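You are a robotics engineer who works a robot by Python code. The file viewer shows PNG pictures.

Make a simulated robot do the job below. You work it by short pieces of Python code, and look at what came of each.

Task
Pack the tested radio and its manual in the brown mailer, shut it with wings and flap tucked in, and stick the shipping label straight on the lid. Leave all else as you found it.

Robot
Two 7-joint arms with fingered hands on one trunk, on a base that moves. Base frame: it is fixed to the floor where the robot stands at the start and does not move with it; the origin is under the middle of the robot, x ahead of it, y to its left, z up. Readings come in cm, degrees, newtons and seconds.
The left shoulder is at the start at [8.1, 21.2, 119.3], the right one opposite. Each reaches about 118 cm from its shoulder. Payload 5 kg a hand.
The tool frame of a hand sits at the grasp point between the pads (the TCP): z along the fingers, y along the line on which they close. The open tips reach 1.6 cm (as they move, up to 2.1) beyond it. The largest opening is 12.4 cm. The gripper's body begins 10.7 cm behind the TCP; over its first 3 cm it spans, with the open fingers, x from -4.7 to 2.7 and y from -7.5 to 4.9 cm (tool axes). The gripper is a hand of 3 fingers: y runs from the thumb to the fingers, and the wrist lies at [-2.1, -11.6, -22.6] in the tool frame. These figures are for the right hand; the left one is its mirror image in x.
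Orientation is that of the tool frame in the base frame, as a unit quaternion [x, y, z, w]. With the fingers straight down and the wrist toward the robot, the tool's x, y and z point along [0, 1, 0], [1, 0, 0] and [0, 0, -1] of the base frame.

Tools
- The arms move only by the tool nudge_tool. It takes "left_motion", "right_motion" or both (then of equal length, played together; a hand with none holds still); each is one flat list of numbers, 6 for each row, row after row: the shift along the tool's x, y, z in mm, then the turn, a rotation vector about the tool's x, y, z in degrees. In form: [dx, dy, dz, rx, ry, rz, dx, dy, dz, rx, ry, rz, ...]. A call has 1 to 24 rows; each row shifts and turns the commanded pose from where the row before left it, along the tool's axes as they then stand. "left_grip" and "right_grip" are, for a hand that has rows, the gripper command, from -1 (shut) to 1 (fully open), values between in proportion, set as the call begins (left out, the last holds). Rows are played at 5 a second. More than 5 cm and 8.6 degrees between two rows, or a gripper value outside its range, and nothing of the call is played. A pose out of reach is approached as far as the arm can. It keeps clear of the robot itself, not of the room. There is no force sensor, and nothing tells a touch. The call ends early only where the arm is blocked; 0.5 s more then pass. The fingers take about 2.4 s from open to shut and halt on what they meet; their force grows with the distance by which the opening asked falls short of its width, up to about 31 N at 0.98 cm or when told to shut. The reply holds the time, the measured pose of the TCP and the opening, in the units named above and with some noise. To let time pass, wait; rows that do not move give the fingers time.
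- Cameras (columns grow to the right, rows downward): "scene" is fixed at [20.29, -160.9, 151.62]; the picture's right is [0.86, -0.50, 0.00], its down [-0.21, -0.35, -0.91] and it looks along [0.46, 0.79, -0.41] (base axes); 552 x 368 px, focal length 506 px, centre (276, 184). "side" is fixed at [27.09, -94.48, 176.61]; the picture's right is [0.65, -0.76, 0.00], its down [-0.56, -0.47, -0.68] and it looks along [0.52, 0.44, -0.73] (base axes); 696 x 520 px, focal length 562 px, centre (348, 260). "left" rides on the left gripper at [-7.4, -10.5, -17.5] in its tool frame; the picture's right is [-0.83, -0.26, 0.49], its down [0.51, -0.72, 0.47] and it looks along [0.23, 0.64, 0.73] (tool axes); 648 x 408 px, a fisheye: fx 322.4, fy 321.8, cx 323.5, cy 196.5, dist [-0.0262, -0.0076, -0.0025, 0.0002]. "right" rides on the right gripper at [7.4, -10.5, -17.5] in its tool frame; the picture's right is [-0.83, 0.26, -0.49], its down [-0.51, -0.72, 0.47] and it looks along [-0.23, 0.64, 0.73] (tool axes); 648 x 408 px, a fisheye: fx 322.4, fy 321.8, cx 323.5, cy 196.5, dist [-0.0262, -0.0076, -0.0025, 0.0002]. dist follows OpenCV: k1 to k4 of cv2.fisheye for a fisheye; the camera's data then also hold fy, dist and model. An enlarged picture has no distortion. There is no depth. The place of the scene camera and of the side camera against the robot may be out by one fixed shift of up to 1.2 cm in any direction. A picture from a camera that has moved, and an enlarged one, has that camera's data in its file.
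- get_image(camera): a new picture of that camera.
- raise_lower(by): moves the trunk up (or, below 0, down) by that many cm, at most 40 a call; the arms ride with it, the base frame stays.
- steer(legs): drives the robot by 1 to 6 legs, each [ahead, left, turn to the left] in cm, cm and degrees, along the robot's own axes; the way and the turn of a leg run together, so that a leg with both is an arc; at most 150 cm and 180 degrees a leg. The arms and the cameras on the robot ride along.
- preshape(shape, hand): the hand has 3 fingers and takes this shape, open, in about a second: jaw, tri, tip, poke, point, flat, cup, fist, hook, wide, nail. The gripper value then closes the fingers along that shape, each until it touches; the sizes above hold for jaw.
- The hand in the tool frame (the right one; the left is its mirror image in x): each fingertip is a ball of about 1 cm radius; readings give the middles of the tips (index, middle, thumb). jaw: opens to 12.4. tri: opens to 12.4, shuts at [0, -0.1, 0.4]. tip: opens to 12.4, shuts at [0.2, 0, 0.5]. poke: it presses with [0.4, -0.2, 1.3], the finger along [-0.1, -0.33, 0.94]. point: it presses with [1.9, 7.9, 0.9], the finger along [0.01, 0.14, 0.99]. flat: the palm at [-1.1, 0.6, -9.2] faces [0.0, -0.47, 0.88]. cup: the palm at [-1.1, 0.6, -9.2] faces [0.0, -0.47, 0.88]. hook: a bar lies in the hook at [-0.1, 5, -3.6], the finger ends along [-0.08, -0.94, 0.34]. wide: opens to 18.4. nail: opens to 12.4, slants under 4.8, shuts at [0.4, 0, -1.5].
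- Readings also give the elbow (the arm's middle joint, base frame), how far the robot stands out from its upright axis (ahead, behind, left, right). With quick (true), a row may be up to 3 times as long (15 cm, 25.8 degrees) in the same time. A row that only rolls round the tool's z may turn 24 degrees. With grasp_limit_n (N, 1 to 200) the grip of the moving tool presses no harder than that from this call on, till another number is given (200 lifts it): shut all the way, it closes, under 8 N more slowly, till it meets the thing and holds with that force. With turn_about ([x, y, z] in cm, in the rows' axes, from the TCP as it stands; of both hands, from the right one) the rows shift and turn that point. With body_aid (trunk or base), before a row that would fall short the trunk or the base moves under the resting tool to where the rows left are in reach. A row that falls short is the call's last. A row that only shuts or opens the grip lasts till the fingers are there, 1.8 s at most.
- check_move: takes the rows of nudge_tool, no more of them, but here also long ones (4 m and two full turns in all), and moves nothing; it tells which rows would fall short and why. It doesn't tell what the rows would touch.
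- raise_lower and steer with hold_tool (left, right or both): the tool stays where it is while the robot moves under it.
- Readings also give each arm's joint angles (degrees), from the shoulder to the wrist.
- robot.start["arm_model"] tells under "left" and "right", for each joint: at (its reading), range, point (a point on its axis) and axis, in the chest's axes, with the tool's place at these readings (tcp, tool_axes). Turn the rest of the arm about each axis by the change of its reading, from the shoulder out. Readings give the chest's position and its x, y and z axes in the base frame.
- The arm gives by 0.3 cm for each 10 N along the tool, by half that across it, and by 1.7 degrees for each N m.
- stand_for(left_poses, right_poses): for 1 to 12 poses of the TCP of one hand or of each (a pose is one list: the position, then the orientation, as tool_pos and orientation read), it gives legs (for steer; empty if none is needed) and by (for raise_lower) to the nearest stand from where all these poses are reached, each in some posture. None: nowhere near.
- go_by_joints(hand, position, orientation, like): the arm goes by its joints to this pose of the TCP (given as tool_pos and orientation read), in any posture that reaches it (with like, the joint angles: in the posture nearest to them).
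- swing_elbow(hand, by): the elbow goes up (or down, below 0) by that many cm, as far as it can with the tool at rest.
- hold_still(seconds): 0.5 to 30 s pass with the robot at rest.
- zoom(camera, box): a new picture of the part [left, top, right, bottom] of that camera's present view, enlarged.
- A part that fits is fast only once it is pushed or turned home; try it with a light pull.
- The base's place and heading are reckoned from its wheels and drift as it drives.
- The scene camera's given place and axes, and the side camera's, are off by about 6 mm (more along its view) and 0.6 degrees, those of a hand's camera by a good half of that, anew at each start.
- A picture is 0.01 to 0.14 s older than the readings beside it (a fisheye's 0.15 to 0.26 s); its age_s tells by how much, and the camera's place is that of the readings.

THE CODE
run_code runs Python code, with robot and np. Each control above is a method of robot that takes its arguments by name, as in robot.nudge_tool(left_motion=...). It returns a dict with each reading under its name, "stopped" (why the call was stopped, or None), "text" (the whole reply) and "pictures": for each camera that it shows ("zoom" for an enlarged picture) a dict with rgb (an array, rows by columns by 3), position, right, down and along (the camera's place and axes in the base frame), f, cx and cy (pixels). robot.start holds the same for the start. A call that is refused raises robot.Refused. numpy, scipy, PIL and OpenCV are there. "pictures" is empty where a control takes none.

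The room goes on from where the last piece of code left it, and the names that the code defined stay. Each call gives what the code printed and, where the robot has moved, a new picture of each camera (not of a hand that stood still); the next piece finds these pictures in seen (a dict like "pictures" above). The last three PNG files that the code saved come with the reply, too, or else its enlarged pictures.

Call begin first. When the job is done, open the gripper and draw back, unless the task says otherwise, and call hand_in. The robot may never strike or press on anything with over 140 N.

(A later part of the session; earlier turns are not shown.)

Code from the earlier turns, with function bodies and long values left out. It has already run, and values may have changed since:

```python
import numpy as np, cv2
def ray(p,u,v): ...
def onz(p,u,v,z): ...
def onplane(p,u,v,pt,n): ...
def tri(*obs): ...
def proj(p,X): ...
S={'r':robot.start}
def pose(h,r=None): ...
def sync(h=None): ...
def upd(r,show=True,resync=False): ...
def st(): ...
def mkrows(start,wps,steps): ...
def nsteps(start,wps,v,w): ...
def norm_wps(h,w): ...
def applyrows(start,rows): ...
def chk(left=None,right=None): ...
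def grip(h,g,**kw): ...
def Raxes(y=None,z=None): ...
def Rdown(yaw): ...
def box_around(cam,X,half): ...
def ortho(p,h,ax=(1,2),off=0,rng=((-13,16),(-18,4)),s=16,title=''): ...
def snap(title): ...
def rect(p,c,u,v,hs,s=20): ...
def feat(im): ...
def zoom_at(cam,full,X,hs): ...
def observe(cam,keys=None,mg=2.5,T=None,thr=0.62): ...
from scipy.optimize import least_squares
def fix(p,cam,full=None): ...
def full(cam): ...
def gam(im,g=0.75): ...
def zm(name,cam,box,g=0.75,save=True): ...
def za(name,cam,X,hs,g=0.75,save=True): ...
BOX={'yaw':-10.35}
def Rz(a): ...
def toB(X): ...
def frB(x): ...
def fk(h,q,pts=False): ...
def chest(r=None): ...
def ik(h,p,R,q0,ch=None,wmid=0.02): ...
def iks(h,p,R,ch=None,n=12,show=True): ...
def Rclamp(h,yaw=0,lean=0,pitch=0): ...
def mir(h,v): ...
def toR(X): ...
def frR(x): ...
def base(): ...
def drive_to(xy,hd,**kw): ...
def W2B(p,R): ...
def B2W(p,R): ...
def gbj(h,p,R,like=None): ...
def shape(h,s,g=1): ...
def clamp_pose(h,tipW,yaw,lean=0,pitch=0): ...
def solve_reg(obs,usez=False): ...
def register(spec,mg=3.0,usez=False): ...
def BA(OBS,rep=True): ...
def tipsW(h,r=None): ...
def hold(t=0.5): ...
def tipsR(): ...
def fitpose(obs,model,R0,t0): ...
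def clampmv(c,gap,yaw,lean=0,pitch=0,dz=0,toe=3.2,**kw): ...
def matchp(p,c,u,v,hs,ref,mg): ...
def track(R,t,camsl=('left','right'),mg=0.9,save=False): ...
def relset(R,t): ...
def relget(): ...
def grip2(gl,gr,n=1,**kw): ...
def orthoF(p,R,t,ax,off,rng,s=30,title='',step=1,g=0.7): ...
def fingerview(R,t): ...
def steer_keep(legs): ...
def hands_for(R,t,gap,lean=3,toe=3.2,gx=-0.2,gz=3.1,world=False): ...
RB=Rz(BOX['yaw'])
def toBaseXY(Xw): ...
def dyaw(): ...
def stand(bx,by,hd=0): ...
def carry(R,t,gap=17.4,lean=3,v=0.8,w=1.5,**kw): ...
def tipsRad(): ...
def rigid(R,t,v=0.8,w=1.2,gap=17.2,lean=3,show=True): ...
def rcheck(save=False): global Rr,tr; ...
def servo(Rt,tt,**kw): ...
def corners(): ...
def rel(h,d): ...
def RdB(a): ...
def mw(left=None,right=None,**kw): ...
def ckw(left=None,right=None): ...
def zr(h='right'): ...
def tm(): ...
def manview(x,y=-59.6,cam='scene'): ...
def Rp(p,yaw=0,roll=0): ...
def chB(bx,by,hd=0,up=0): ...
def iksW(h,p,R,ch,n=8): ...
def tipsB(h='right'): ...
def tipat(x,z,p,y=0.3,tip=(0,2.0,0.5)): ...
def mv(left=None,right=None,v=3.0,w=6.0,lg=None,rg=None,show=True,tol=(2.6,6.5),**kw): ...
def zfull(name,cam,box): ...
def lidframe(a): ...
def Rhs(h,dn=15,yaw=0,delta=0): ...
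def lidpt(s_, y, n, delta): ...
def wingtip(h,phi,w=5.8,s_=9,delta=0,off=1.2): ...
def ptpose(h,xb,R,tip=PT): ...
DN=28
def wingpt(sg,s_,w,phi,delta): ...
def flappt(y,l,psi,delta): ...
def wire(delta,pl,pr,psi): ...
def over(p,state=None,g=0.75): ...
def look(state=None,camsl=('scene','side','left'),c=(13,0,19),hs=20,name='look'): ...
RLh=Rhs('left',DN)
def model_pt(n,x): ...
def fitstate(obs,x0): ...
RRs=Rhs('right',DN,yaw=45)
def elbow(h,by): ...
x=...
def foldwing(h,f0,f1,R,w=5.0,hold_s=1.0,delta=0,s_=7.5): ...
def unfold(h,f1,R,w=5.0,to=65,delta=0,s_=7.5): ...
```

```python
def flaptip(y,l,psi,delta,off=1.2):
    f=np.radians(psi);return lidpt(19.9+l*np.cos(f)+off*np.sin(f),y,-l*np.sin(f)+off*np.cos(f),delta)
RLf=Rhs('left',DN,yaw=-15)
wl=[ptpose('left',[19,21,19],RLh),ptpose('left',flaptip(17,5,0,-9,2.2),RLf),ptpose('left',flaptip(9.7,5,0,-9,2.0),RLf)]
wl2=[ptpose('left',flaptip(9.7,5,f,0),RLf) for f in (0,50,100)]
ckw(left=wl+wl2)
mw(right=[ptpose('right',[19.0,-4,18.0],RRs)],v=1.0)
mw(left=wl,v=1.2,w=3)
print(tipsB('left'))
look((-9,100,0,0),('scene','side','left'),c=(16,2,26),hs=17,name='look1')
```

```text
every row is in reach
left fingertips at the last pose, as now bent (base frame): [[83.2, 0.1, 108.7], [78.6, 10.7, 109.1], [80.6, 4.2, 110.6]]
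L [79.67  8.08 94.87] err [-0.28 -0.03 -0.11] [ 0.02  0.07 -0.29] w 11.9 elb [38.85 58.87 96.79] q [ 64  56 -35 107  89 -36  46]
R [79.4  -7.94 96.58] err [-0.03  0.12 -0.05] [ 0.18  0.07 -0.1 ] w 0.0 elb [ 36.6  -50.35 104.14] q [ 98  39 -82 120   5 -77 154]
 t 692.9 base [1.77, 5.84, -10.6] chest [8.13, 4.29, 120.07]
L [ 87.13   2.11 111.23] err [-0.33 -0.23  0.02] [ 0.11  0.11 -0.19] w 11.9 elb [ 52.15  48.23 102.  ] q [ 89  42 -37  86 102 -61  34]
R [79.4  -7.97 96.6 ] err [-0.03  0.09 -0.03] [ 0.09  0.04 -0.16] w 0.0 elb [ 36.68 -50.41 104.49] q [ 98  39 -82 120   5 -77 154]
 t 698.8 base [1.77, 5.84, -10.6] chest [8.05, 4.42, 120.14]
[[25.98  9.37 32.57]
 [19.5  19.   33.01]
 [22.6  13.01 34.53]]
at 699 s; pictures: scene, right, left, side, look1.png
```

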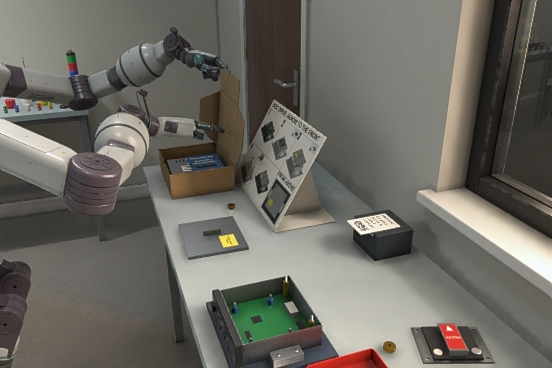

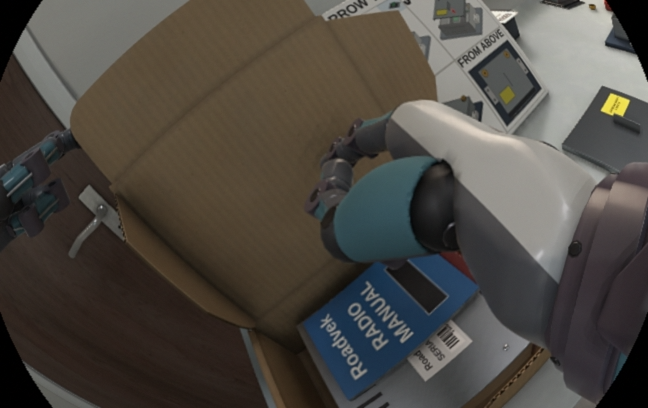

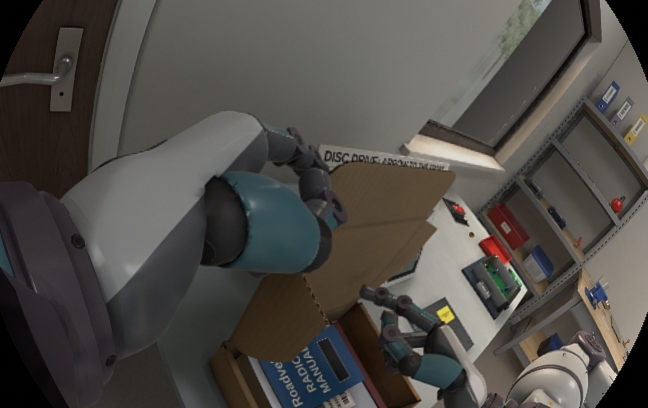

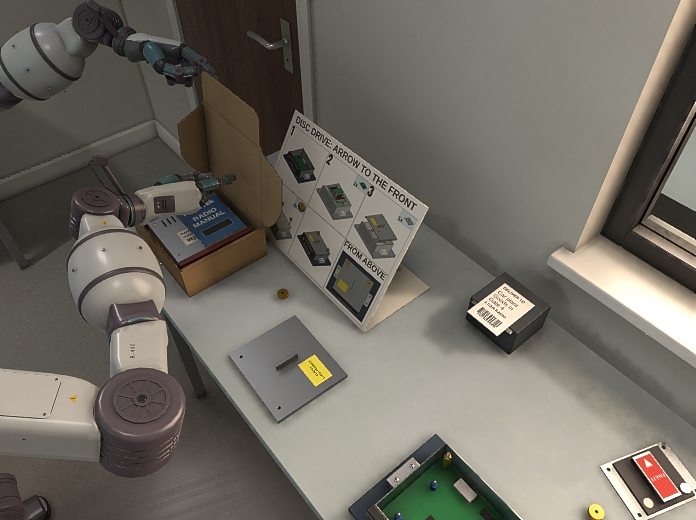

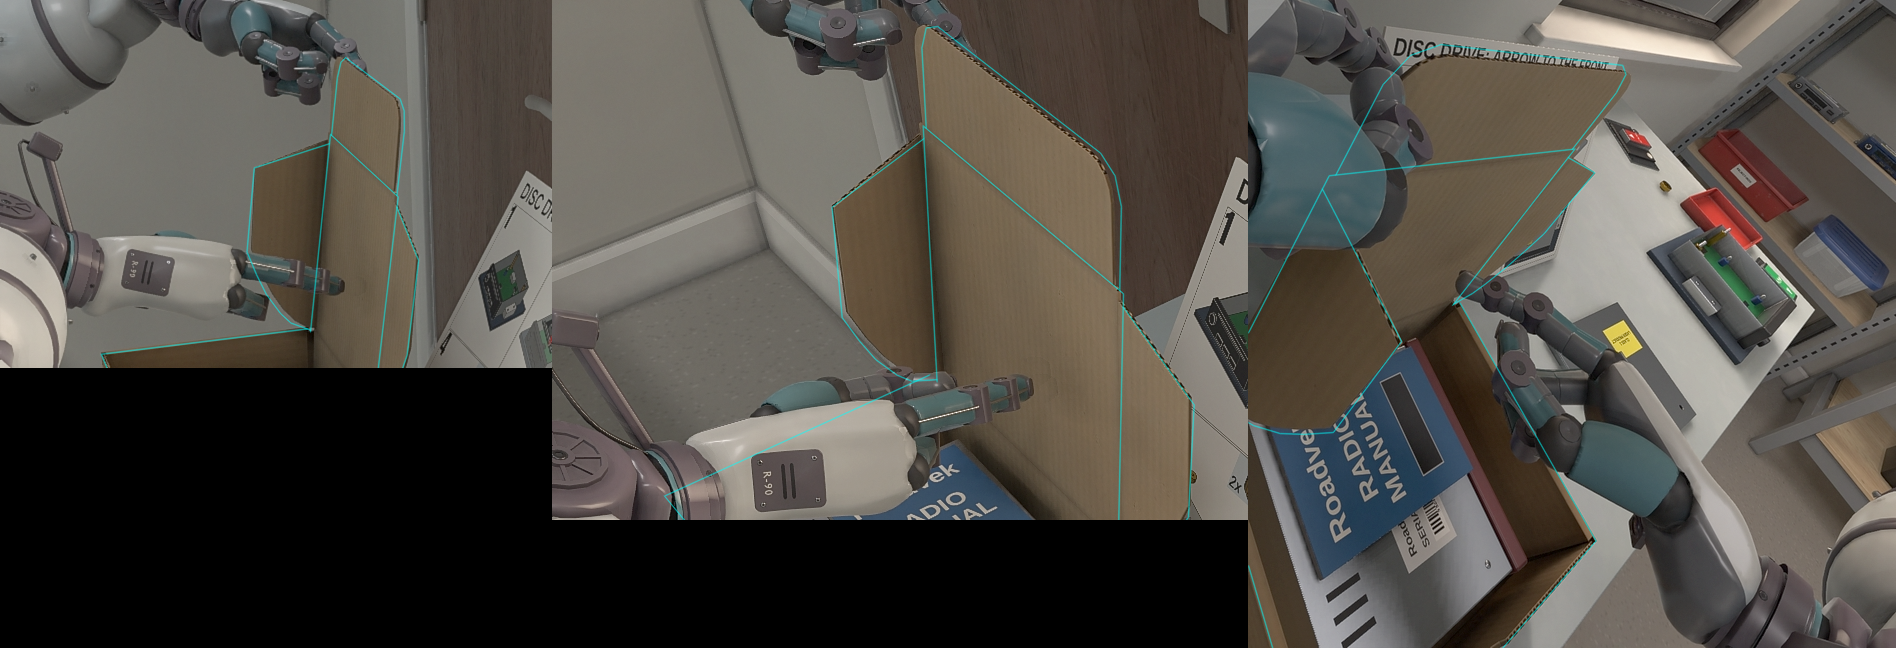

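```python
st()
print(tipsB('left'), tipsB('right'))
look((-9,100,0,0))
```

```text
L [ 87.13   2.11 111.23] err [-0.33 -0.23  0.02] [ 0.11  0.11 -0.19] w 11.9 elb [ 52.15  48.23 102.  ] q [ 89  42 -37  86 102 -61  34]
R [79.4  -7.97 96.6 ] err [-0.03  0.09 -0.03] [ 0.09  0.04 -0.16] w 0.0 elb [ 36.68 -50.41 104.49] q [ 98  39 -82 120   5 -77 154]
 t 698.8 base [1.77, 5.84, -10.6] chest [8.05, 4.42, 120.14]
[[25.98  9.37 32.57]
 [19.5  19.   33.01]
 [22.6  13.01 34.53]] [[18.88 -3.93 18.07]
 [ 7.49 -3.24 18.46]
 [14.19 -2.94 20.01]]
at 699 s; pictures: look.png
```

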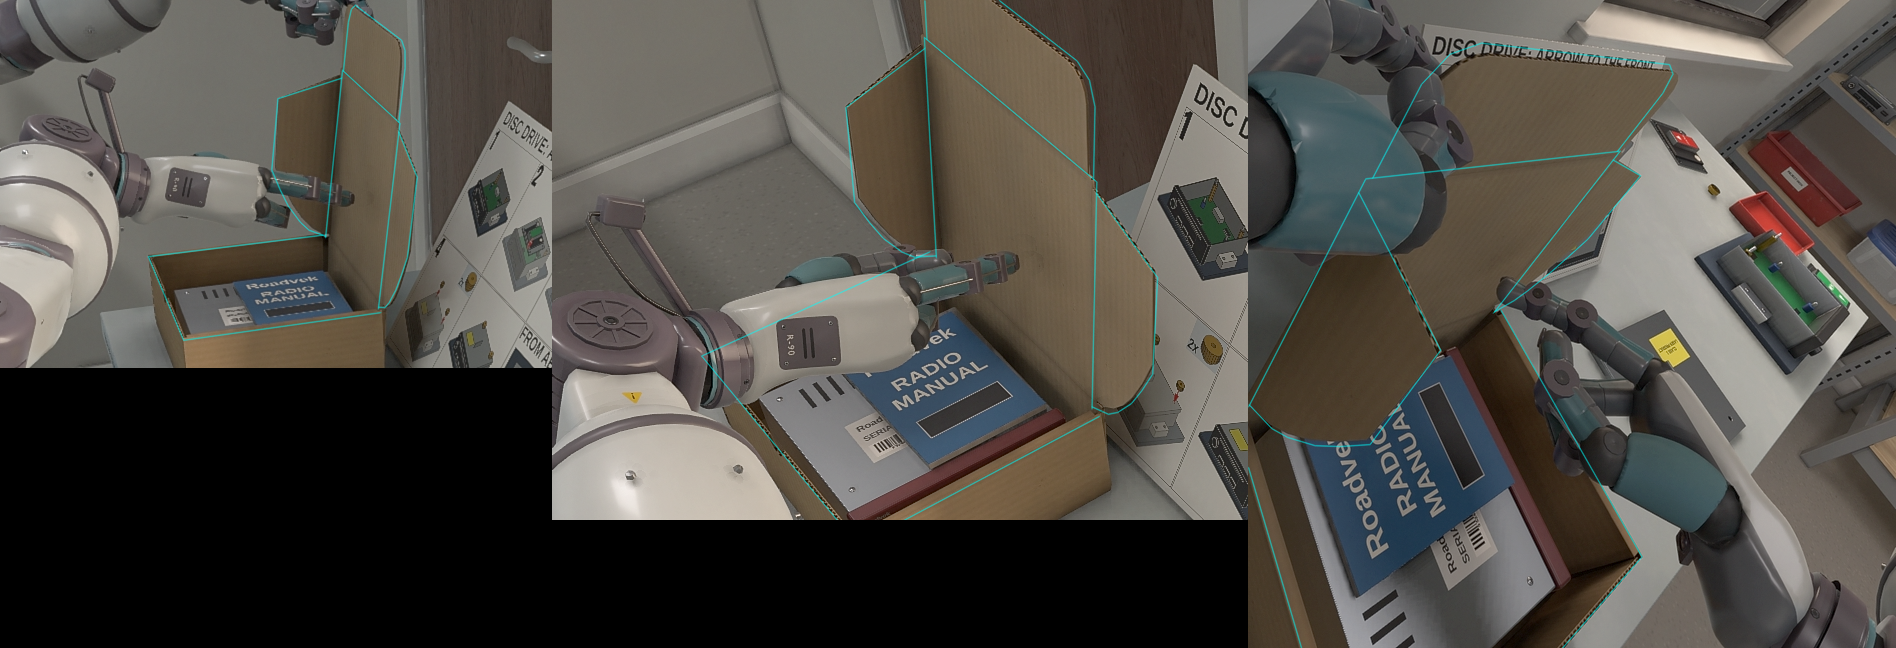

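```python
wp=[ptpose('left',flaptip(9.7,5,0,d,off),RLf) for d,off in ((-9,1.2),(-4.5,1.2),(0,1.2))]+[ptpose('left',flaptip(9.7,5,p,0),RLf) for p in (12,24,36,48)]
mw(left=wp,v=0.5)
hold(0.5)
print(tipsB('left'))
look((0,100,0,48))
```

```text
L [ 78.62   3.97 111.22] err [-0.2   0.03  0.15] [-0.2  -0.31  0.12] w 0.01 elb [ 47.09  54.49 101.13] q [ 82  50 -35 102 102 -56  41]
R [79.3  -7.95 96.55] err [-0.13  0.11 -0.08] [ 0.03 -0.25 -0.37] w 11.9 elb [ 36.44 -50.45 103.89] q [ 97  39 -82 121   4 -78 154]
 t 703.6 base [1.77, 5.84, -10.6] chest [8.05, 4.45, 119.92]
[[17.08  9.75 32.68]
 [10.77 19.31 32.95]
 [13.89 13.33 34.51]]
at 704 s; pictures: scene, right, left, side, look.png
```

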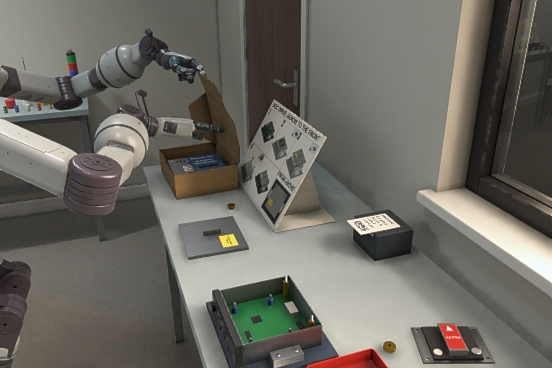

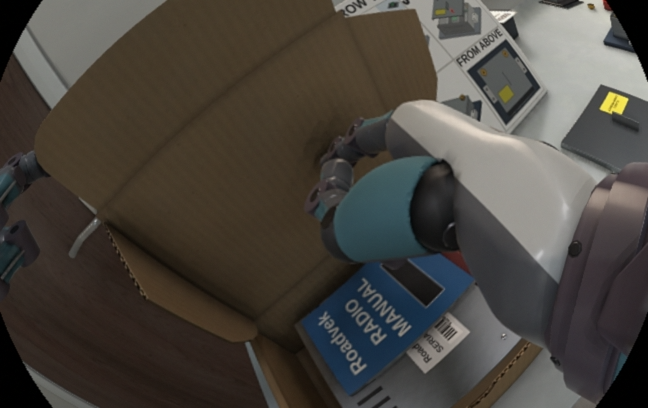

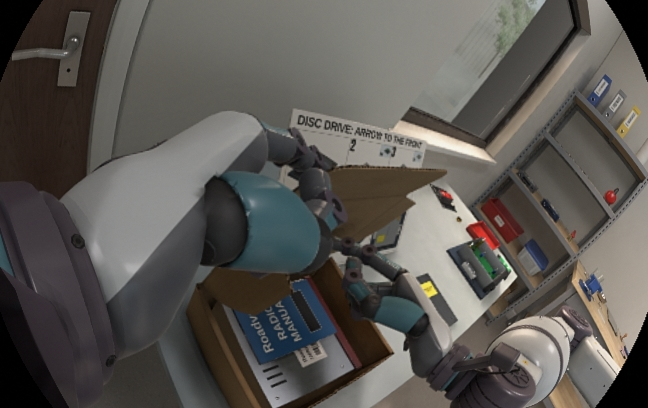

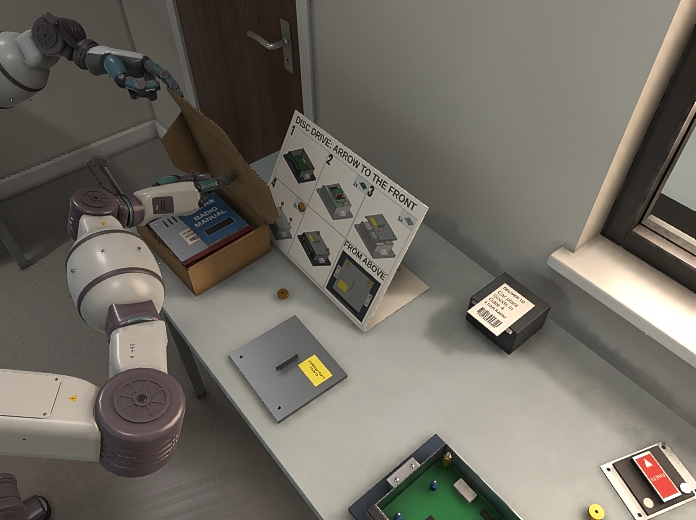

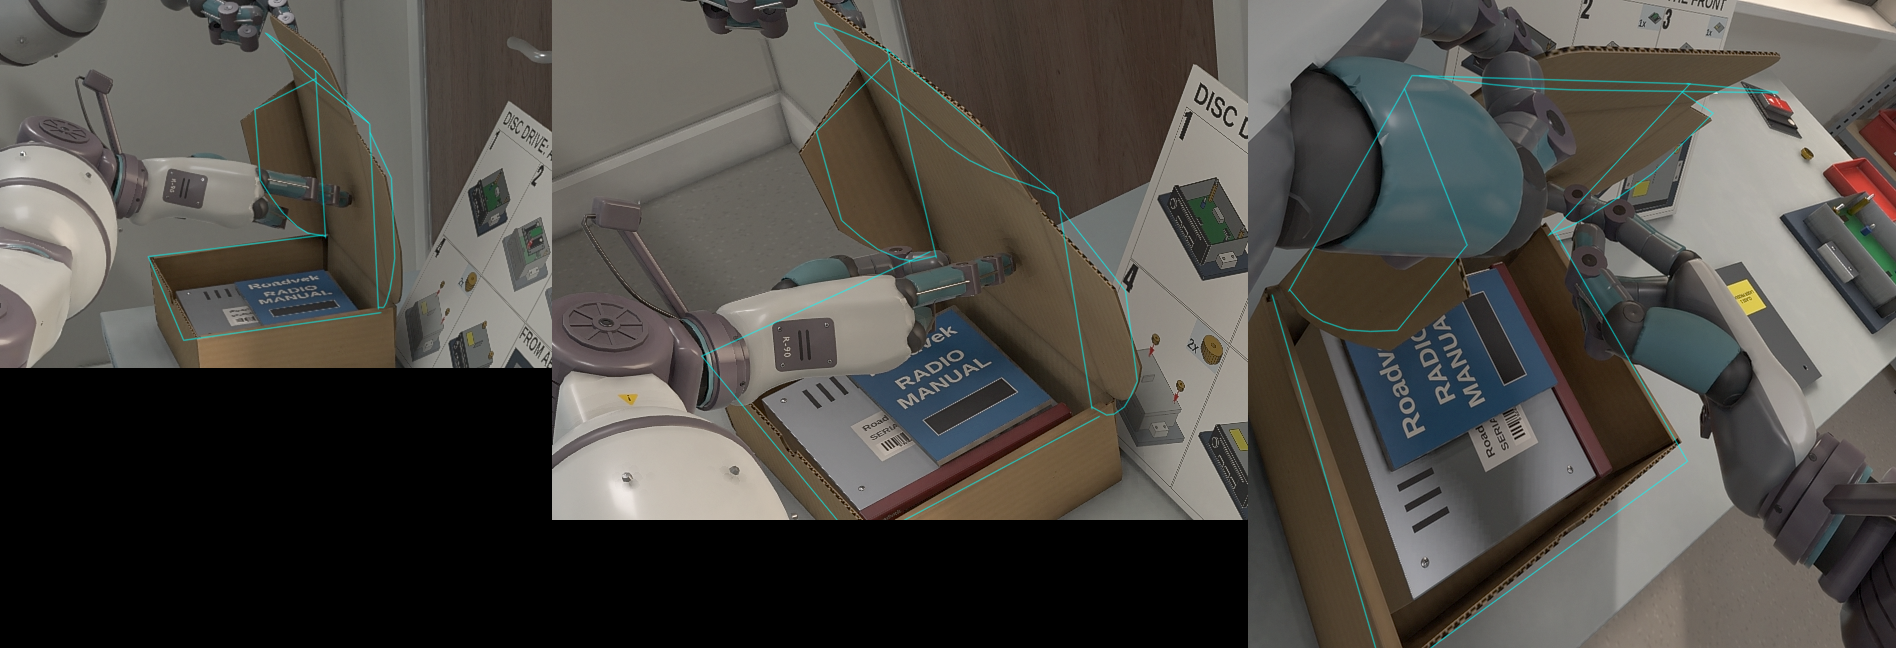

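```python
wp=[ptpose('left',flaptip(9.7,5,p,0,off),RLf) for p,off in ((24,1.2),(0,1.2),(0,3.5))]
mw(left=wp,v=0.7)
hold(1)
look((-3,100,0,5))
```

```text
L [ 85.14   2.75 111.64] err [ 0.01 -0.02 -0.19] [ 0.14  0.25 -0.27] w 0.01 elb [ 51.07  49.69 101.8 ] q [ 88  44 -36  90 102 -60  36]
R [79.46 -8.01 96.6 ] err [ 0.03  0.05 -0.03] [-0.01 -0.16 -0.11] w 0.01 elb [ 36.5  -50.17 104.11] q [ 98  39 -82 120   4 -77 154]
 t 707.0 base [1.77, 5.84, -10.6] chest [8.13, 4.47, 120.12]
at 708 s; pictures: scene, right, left, side, look.png
```

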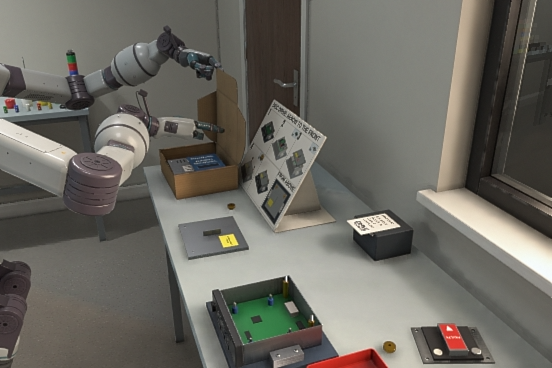

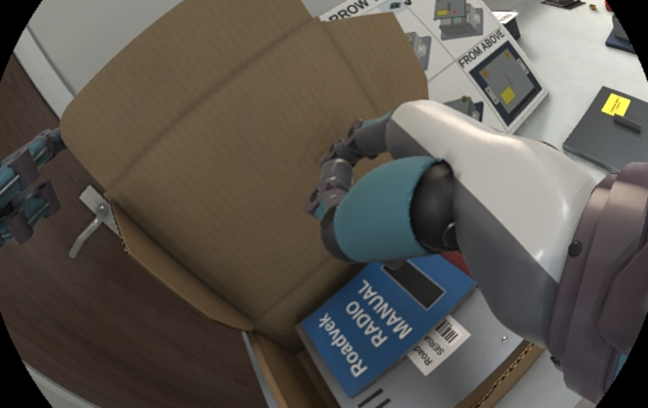

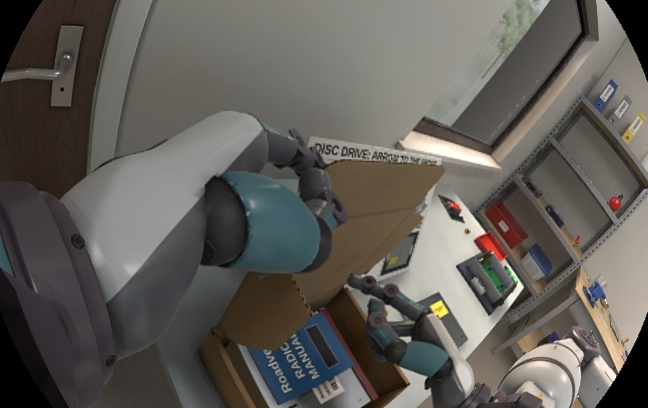

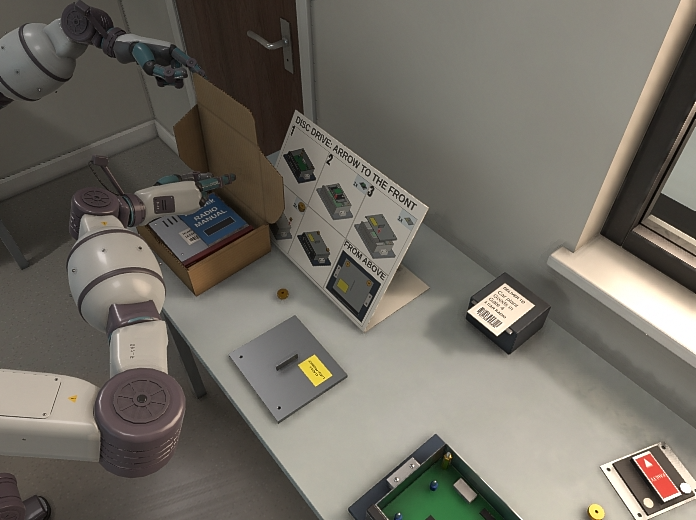

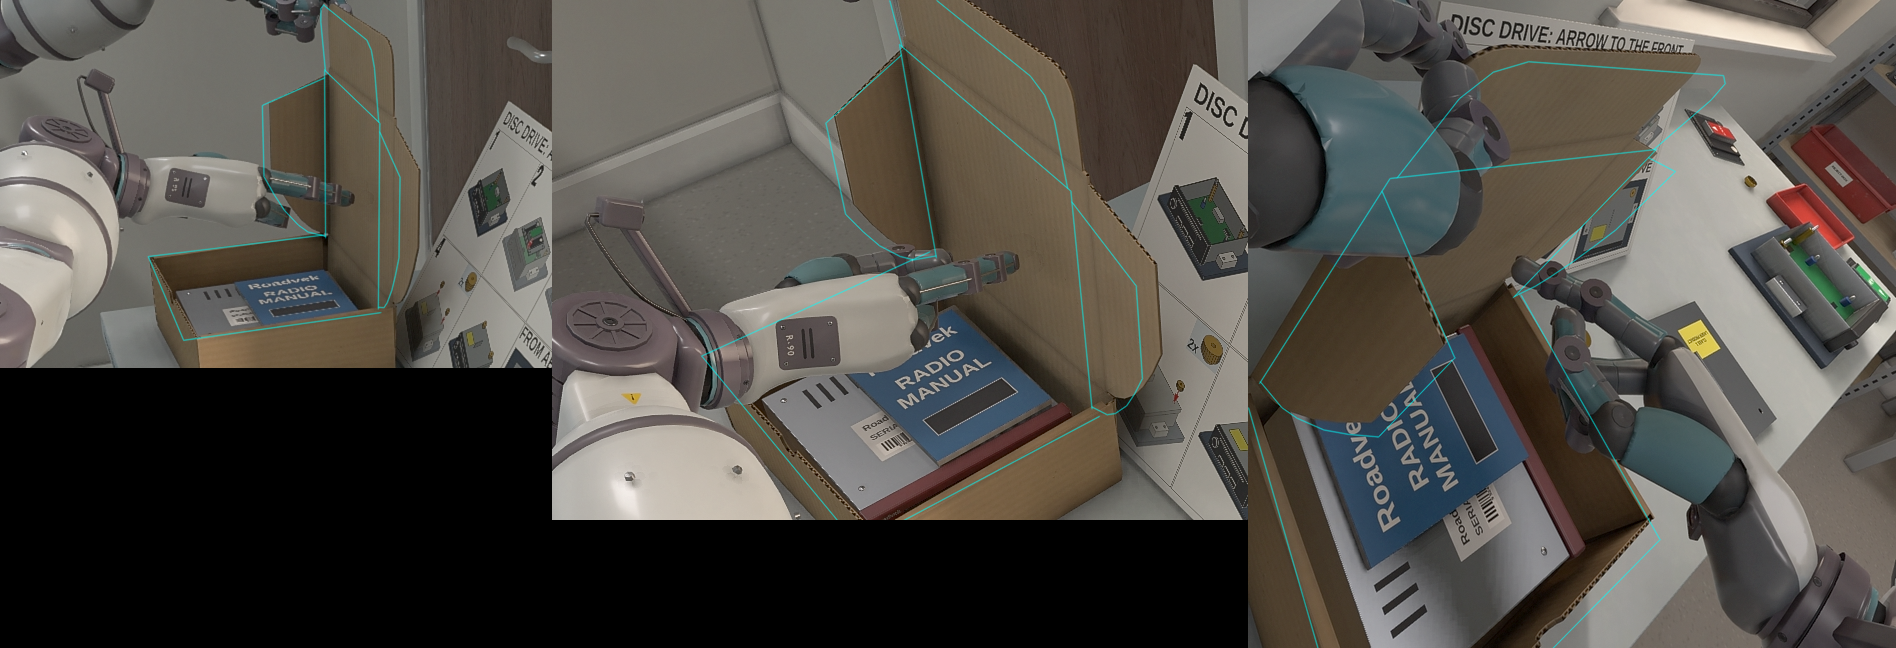

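```python
print(BOX)
za('m1','side',frB([10,-4,5]),14); za('m2','scene',frB([10,0,6]),11); za('m3','left',frB([8,-3,8]),17)
```

```text
{'yaw': -10.35, 'o': array([66.09, -5.88, 80.2 ])}
at 708 s; pictures: m1.png, m2.png, m3.png
```

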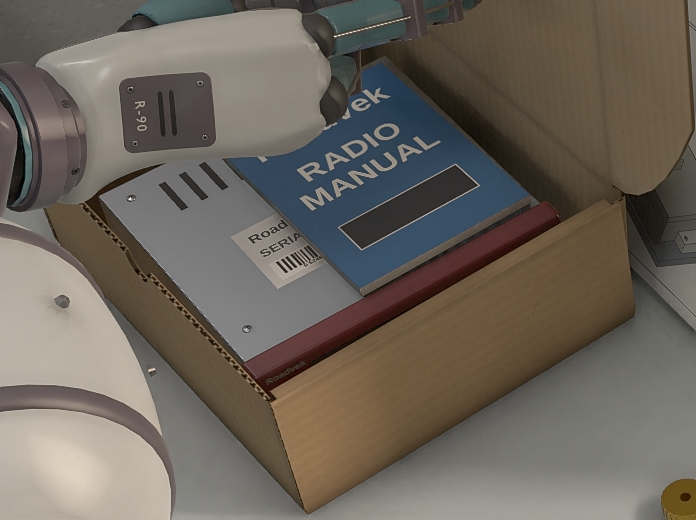

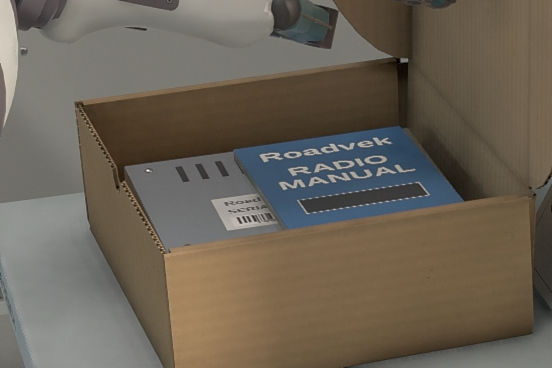

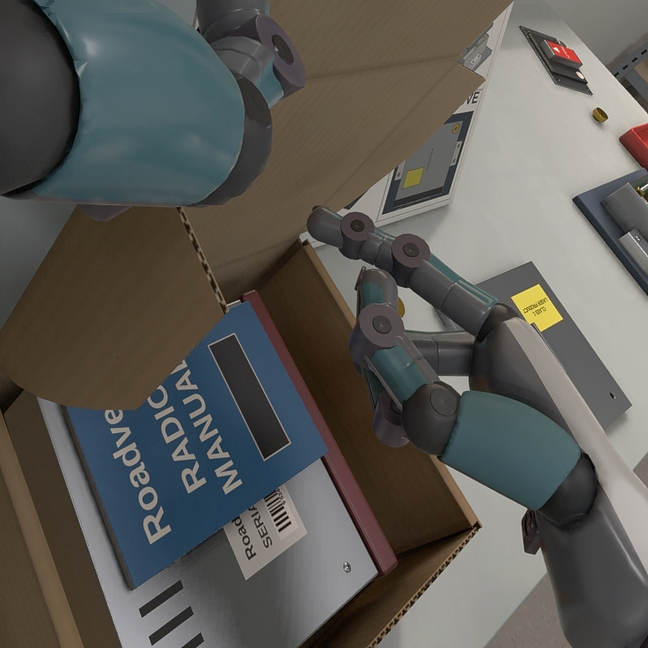

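```python
def fitbox(obs,apply=False):
    def res(x):
        out=[]
        for pb,p,u,v in obs:
            o,d=ray(p,u,v);w=frB(Rz(x[2]).apply(np.array(pb,float))+[x[0],x[1],0])-o;out+=list(w-d*(w@d))
        return np.array(out)
    s=least_squares(res,[0,0,0.]);print('box shift (box axes), yaw',s.x,'res',np.linalg.norm(s.fun.reshape(-1,3),axis=1))
    if apply:
        global RB
        o=frB([s.x[0],s.x[1],0]);BOX['o']=o;BOX['yaw']+=s.x[2];RB=Rz(BOX['yaw']);print(BOX)
    return s.x
FRT=(-0.15,-12.85,8.3);FRB_=(-0.15,-12.85,0);BRB=(20.4,-12.85,0);BRT=(20.4,-12.85,8.3);FLT=(-0.15,12.85,8.3)
obs=[(FRT,m1,272,402),(FRT,m2,164,254),(FRT,m3,482,527),(FRB_,m1,307,513),(BRB,m1,635,317),(BRB,m2,534,333),(BRT,m1,626,203),(BRT,m2,533,197),(FLT,m2,76,102)]
fitbox(obs)
for k in [(FRT,[0,1,2]),(BRB,[4,5]),(BRT,[6,7])]:
    X,e=tri(*[obs[i][1:] for i in k[1]]);print(k[0],toB(X),e)
print(toB(onz(m2,76,102,80.2+8.3)))
```

```text
box shift (box axes), yaw [ 0.84 -0.5   2.47] res [0.12 0.14 0.22 0.05 0.14 0.06 0.29 0.23 0.13]
(-0.15, -12.85, 8.3) [  1.17 -13.34   8.45] [0.11 0.02 0.11]
(20.4, -12.85, 0) [ 21.67 -12.48  -0.01] [0.04 0.04]
(20.4, -12.85, 8.3) [ 21.92 -12.76   8.51] [0.01 0.01]
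[ 0.03 12.5   8.3 ]
at 708 s; pictures: none, as the robot has not moved
```

```python
BOX0=dict(yaw=BOX['yaw'],o=BOX['o'].copy());RB0=RB
fitbox(obs,apply=True)
RRs=Rhs('right',28,yaw=45);RLf=Rhs('left',28,yaw=-15);RLh=Rhs('left',28)
wl=[ptpose('left',flaptip(9.7,6.2,0,-6,2.0),RLf)]
wr=[ptpose('right',[17.5,-3,19],RRs),ptpose('right',[18,5.5,22.8],RRs),ptpose('right',[19.0,5.5,22.8],RRs)]
print(ckw(right=wr)); print(ckw(left=wl+[ptpose('left',flaptip(9.7,6.2,p,0),RLf) for p in (0,25,50,75,105)]))
mw(left=wl,v=0.8,show=False);mw(right=wr,v=1.2)
print(tipsB('left'),tipsB('right'))
look((-6,100,0,0))
```

```text
box shift (box axes), yaw [ 0.84 -0.5   2.47] res [0.12 0.14 0.22 0.05 0.14 0.06 0.29 0.23 0.13]
{'yaw': np.float64(-7.8782761787444375), 'o': array([66.83, -6.52, 80.2 ])}
every row is in reach
right fingertips at the last pose, as now bent (base frame): [[87.0, -4.5, 103.1], [75.6, -2.3, 103.4], [82.3, -2.8, 105.0]]
{'stopped': None, 'text': 'every row is in reach\nright fingertips at the last pose, as now bent (base frame): [[87.0, -4.5, 103.1], [75.6, -2.3, 103.4], [82.3, -2.8, 105.0]]', 'every row is in reach': '', 'right fingertips at the last pose, as now bent (base frame)': [[87.0, -4.5, 103.1], [75.6, -2.3, 103.4], [82.3, -2.8, 105.0]], 'pictures': {}}
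every row is in reach
left fingertips at the last pose, as now bent (base frame): [[82.3, 0.4, 108.1], [77.4, 10.8, 108.4], [79.7, 4.4, 109.9]]
{'stopped': None, 'text': 'every row is in reach\nleft fingertips at the last pose, as now bent (base frame): [[82.3, 0.4, 108.1], [77.4, 10.8, 108.4], [79.7, 4.4, 109.9]]', 'every row is in reach': '', 'left fingertips at the last pose, as now bent (base frame)': [[82.3, 0.4, 108.1], [77.4, 10.8, 108.4], [79.7, 4.4, 109.9]], 'pictures': {}}
L [ 86.47   2.68 112.58] err [-0.18 -0.07 -0.1 ] [ 0.22  0.24 -0.3 ] w 0.01 elb [ 51.28  49.55 102.42] q [ 89  43 -37  89 100 -59  38]
R [ 81.57   1.21 101.43] err [ 0.04 -0.05 -0.  ] [ 0.08 -0.19 -0.14] w 0.01 elb [ 43.23 -43.37 105.75] q [102  28 -81 116   8 -82 151]
 t 711.4 base [1.77, 5.84, -10.6] chest [8.05, 4.55, 120.24]
[[24.73  9.58 34.  ]
 [18.48 19.19 34.37]
 [21.58 13.18 35.87]] [[19.    5.45 22.94]
 [ 7.57  6.13 23.26]
 [14.27  6.43 24.85]]
at 711 s; pictures: scene, right, left, side, look.png
```

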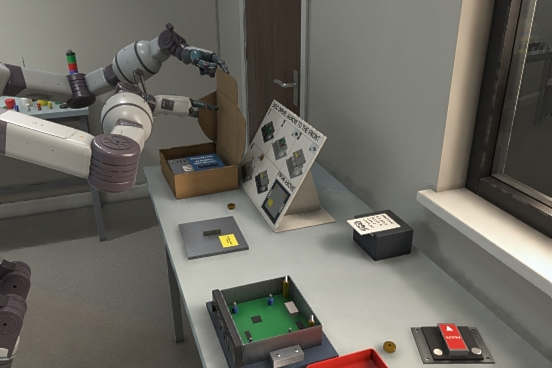

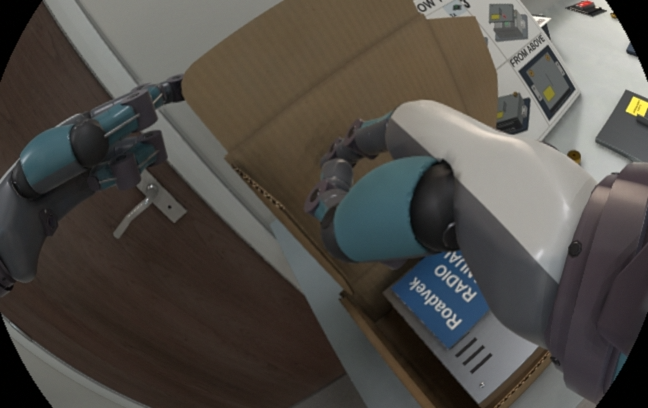

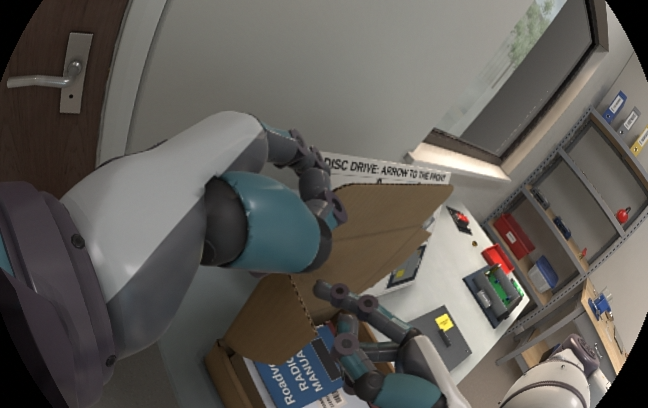

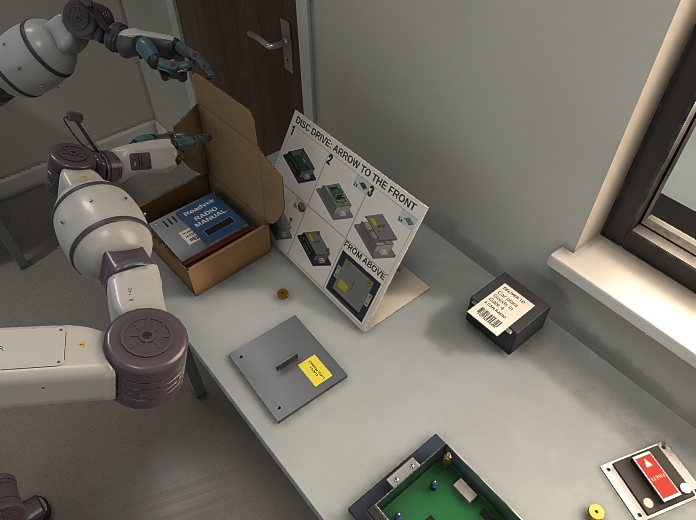

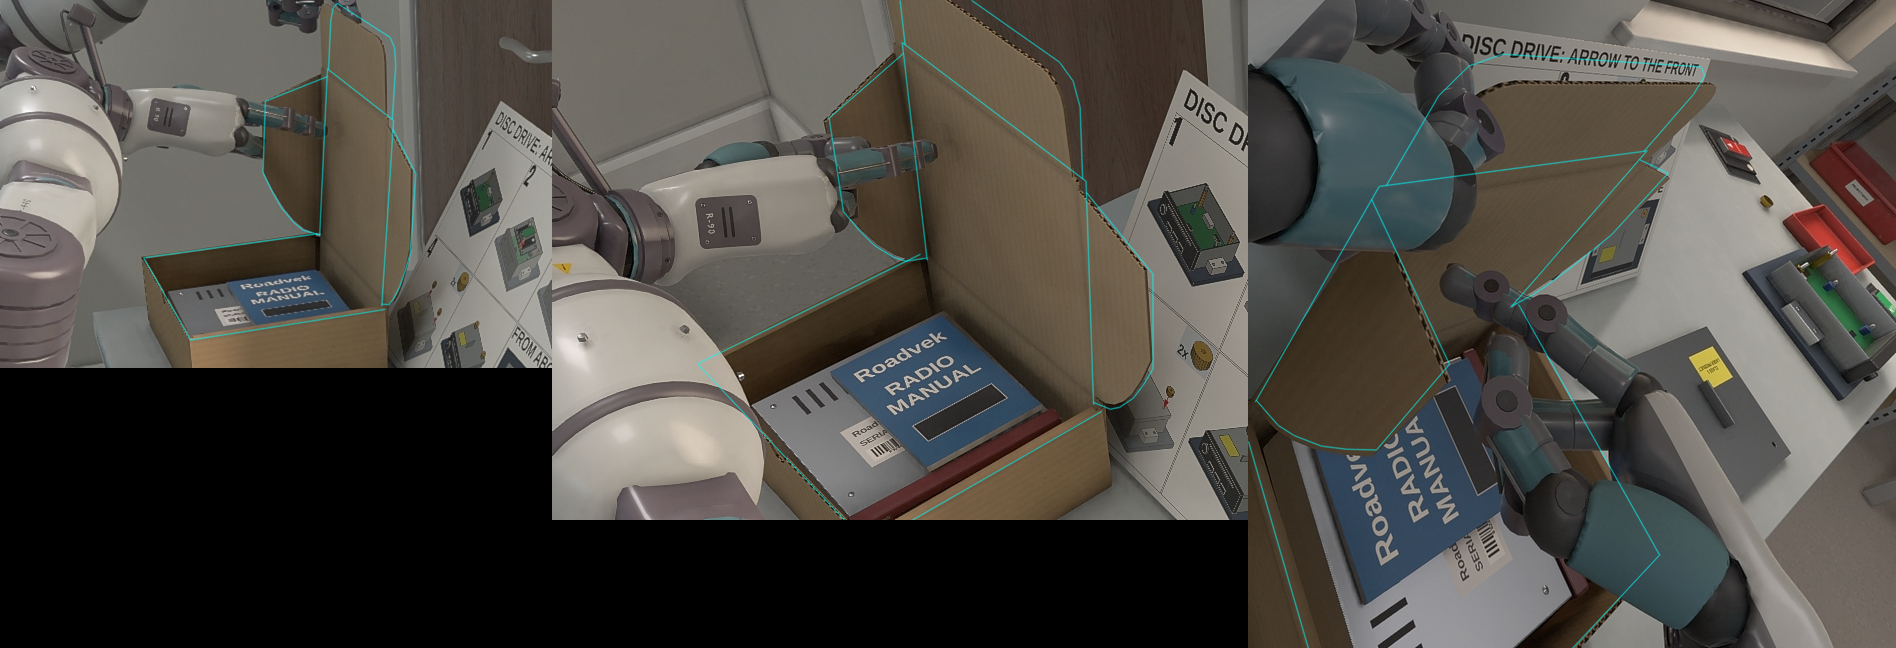

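```python
_ckw=ckw
def ckw(left=None,right=None):
    r=_ckw(left=left,right=right);return 'every row is in reach' in r['text']
wp=[ptpose('left',flaptip(9.7,6.2,p,d,1.2),RLf) for p,d in ((5,-5),(8,0),(18,0),(28,0),(38,0),(50,0))]
mw(left=wp,v=0.5)
hold(0.5)
print(tipsB('left'),tipsB('right'))
look((0,100,0,50))
```

```text
L [ 77.99   3.88 111.77] err [-0.04 -0.08  0.03] [0.12 0.08 0.18] w 0.01 elb [ 46.4   55.41 101.75] q [ 82  51 -35 105  99 -54  46]
R [ 81.22   1.29 101.52] err [-0.31  0.03  0.09] [ 0.03 -0.35 -0.89] w 0.01 elb [ 42.7  -43.37 105.51] q [102  28 -81 116   8 -83 152]
 t 716.2 base [1.77, 5.84, -10.6] chest [8.06, 4.43, 120.08]
[[16.15  9.72 33.26]
 [ 9.86 19.2  33.55]
 [13.   13.22 35.07]] [[18.53  5.49 23.01]
 [ 7.18  6.26 23.31]
 [13.88  6.48 24.91]]
at 717 s; pictures: scene, right, left, side, look.png
```

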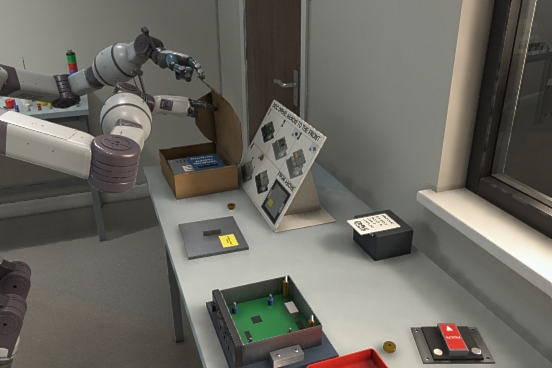

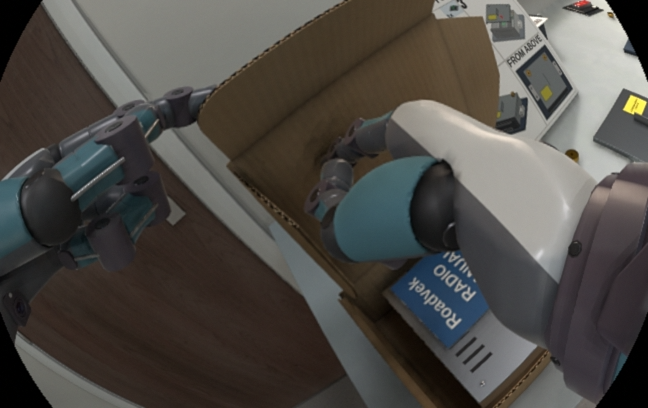

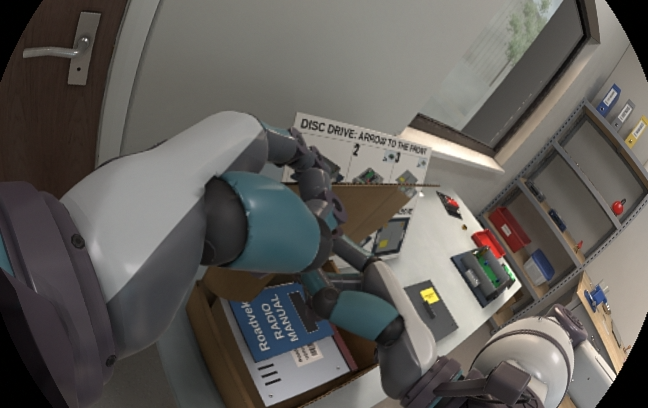

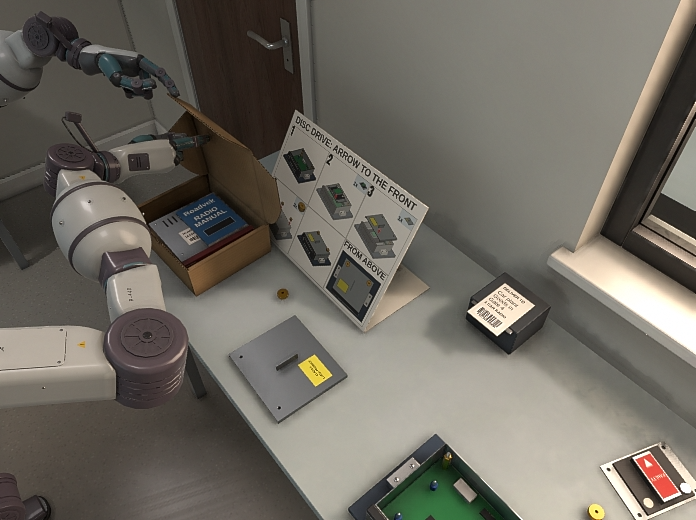

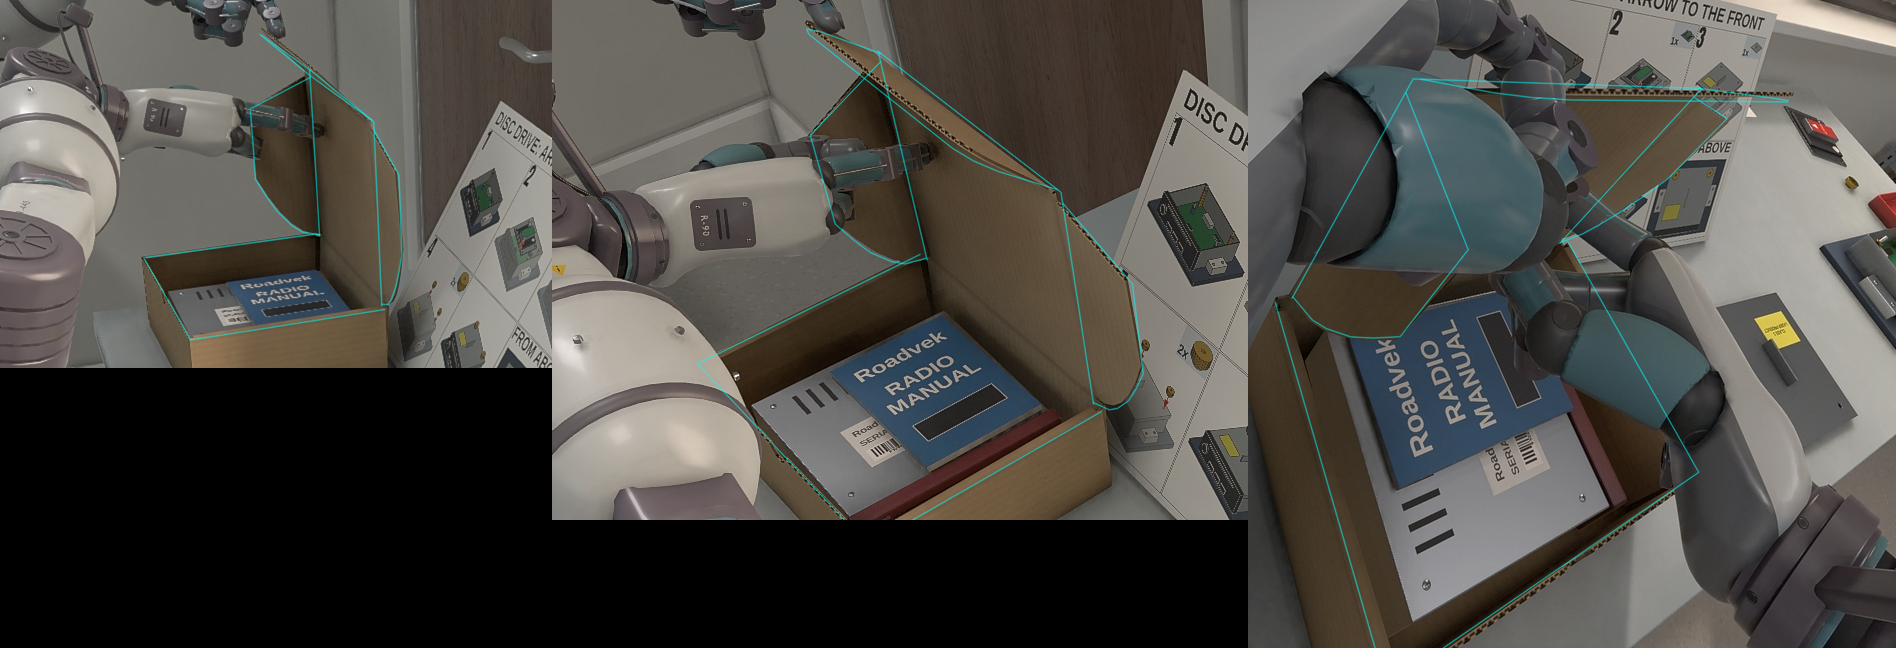

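```python
mw(left=[ptpose('left',flaptip(9.7,6.0,p,1,1.1),RLf) for p in (58,68)],v=0.5,show=False)
mw(left=[ptpose('left',flaptip(9.6,5.8,p,1,1.1),RLf) for p in (78,88)],right=[ptpose('right',[18.9,5.2,z],RRs) for z in (21.8,20.8)],v=0.5,show=False)
mw(left=[ptpose('left',flaptip(9.5,5.6,p,1,1.1),RLf) for p in (95,101)],v=0.4)
hold(0.7)
print(tipsB('left'),tipsB('right'))
look((1,100,0,100),camsl=('scene','side','right'))
```

```text
L [ 75.85   4.09 106.94] err [-0.1   0.04  0.2 ] [-0.32 -0.59  0.06] w 0.02 elb [43.69 56.88 99.87] q [ 76  53 -34 108  98 -49  43]
R [81.32  0.92 99.41] err [-0.07 -0.06 -0.02] [-0.03 -0.17 -0.22] w 11.9 elb [ 42.86 -43.95 104.47] q [100  29 -82 116   6 -81 152]
 t 721.6 base [1.77, 5.84, -10.6] chest [7.93, 4.51, 120.19]
[[14.11  9.49 28.56]
 [ 7.65 19.04 28.66]
 [10.74 13.06 30.25]] [[18.68  5.13 20.91]
 [ 7.35  5.78 21.25]
 [14.05  6.07 22.83]]
at 722 s; pictures: scene, right, left, side, look.png
```

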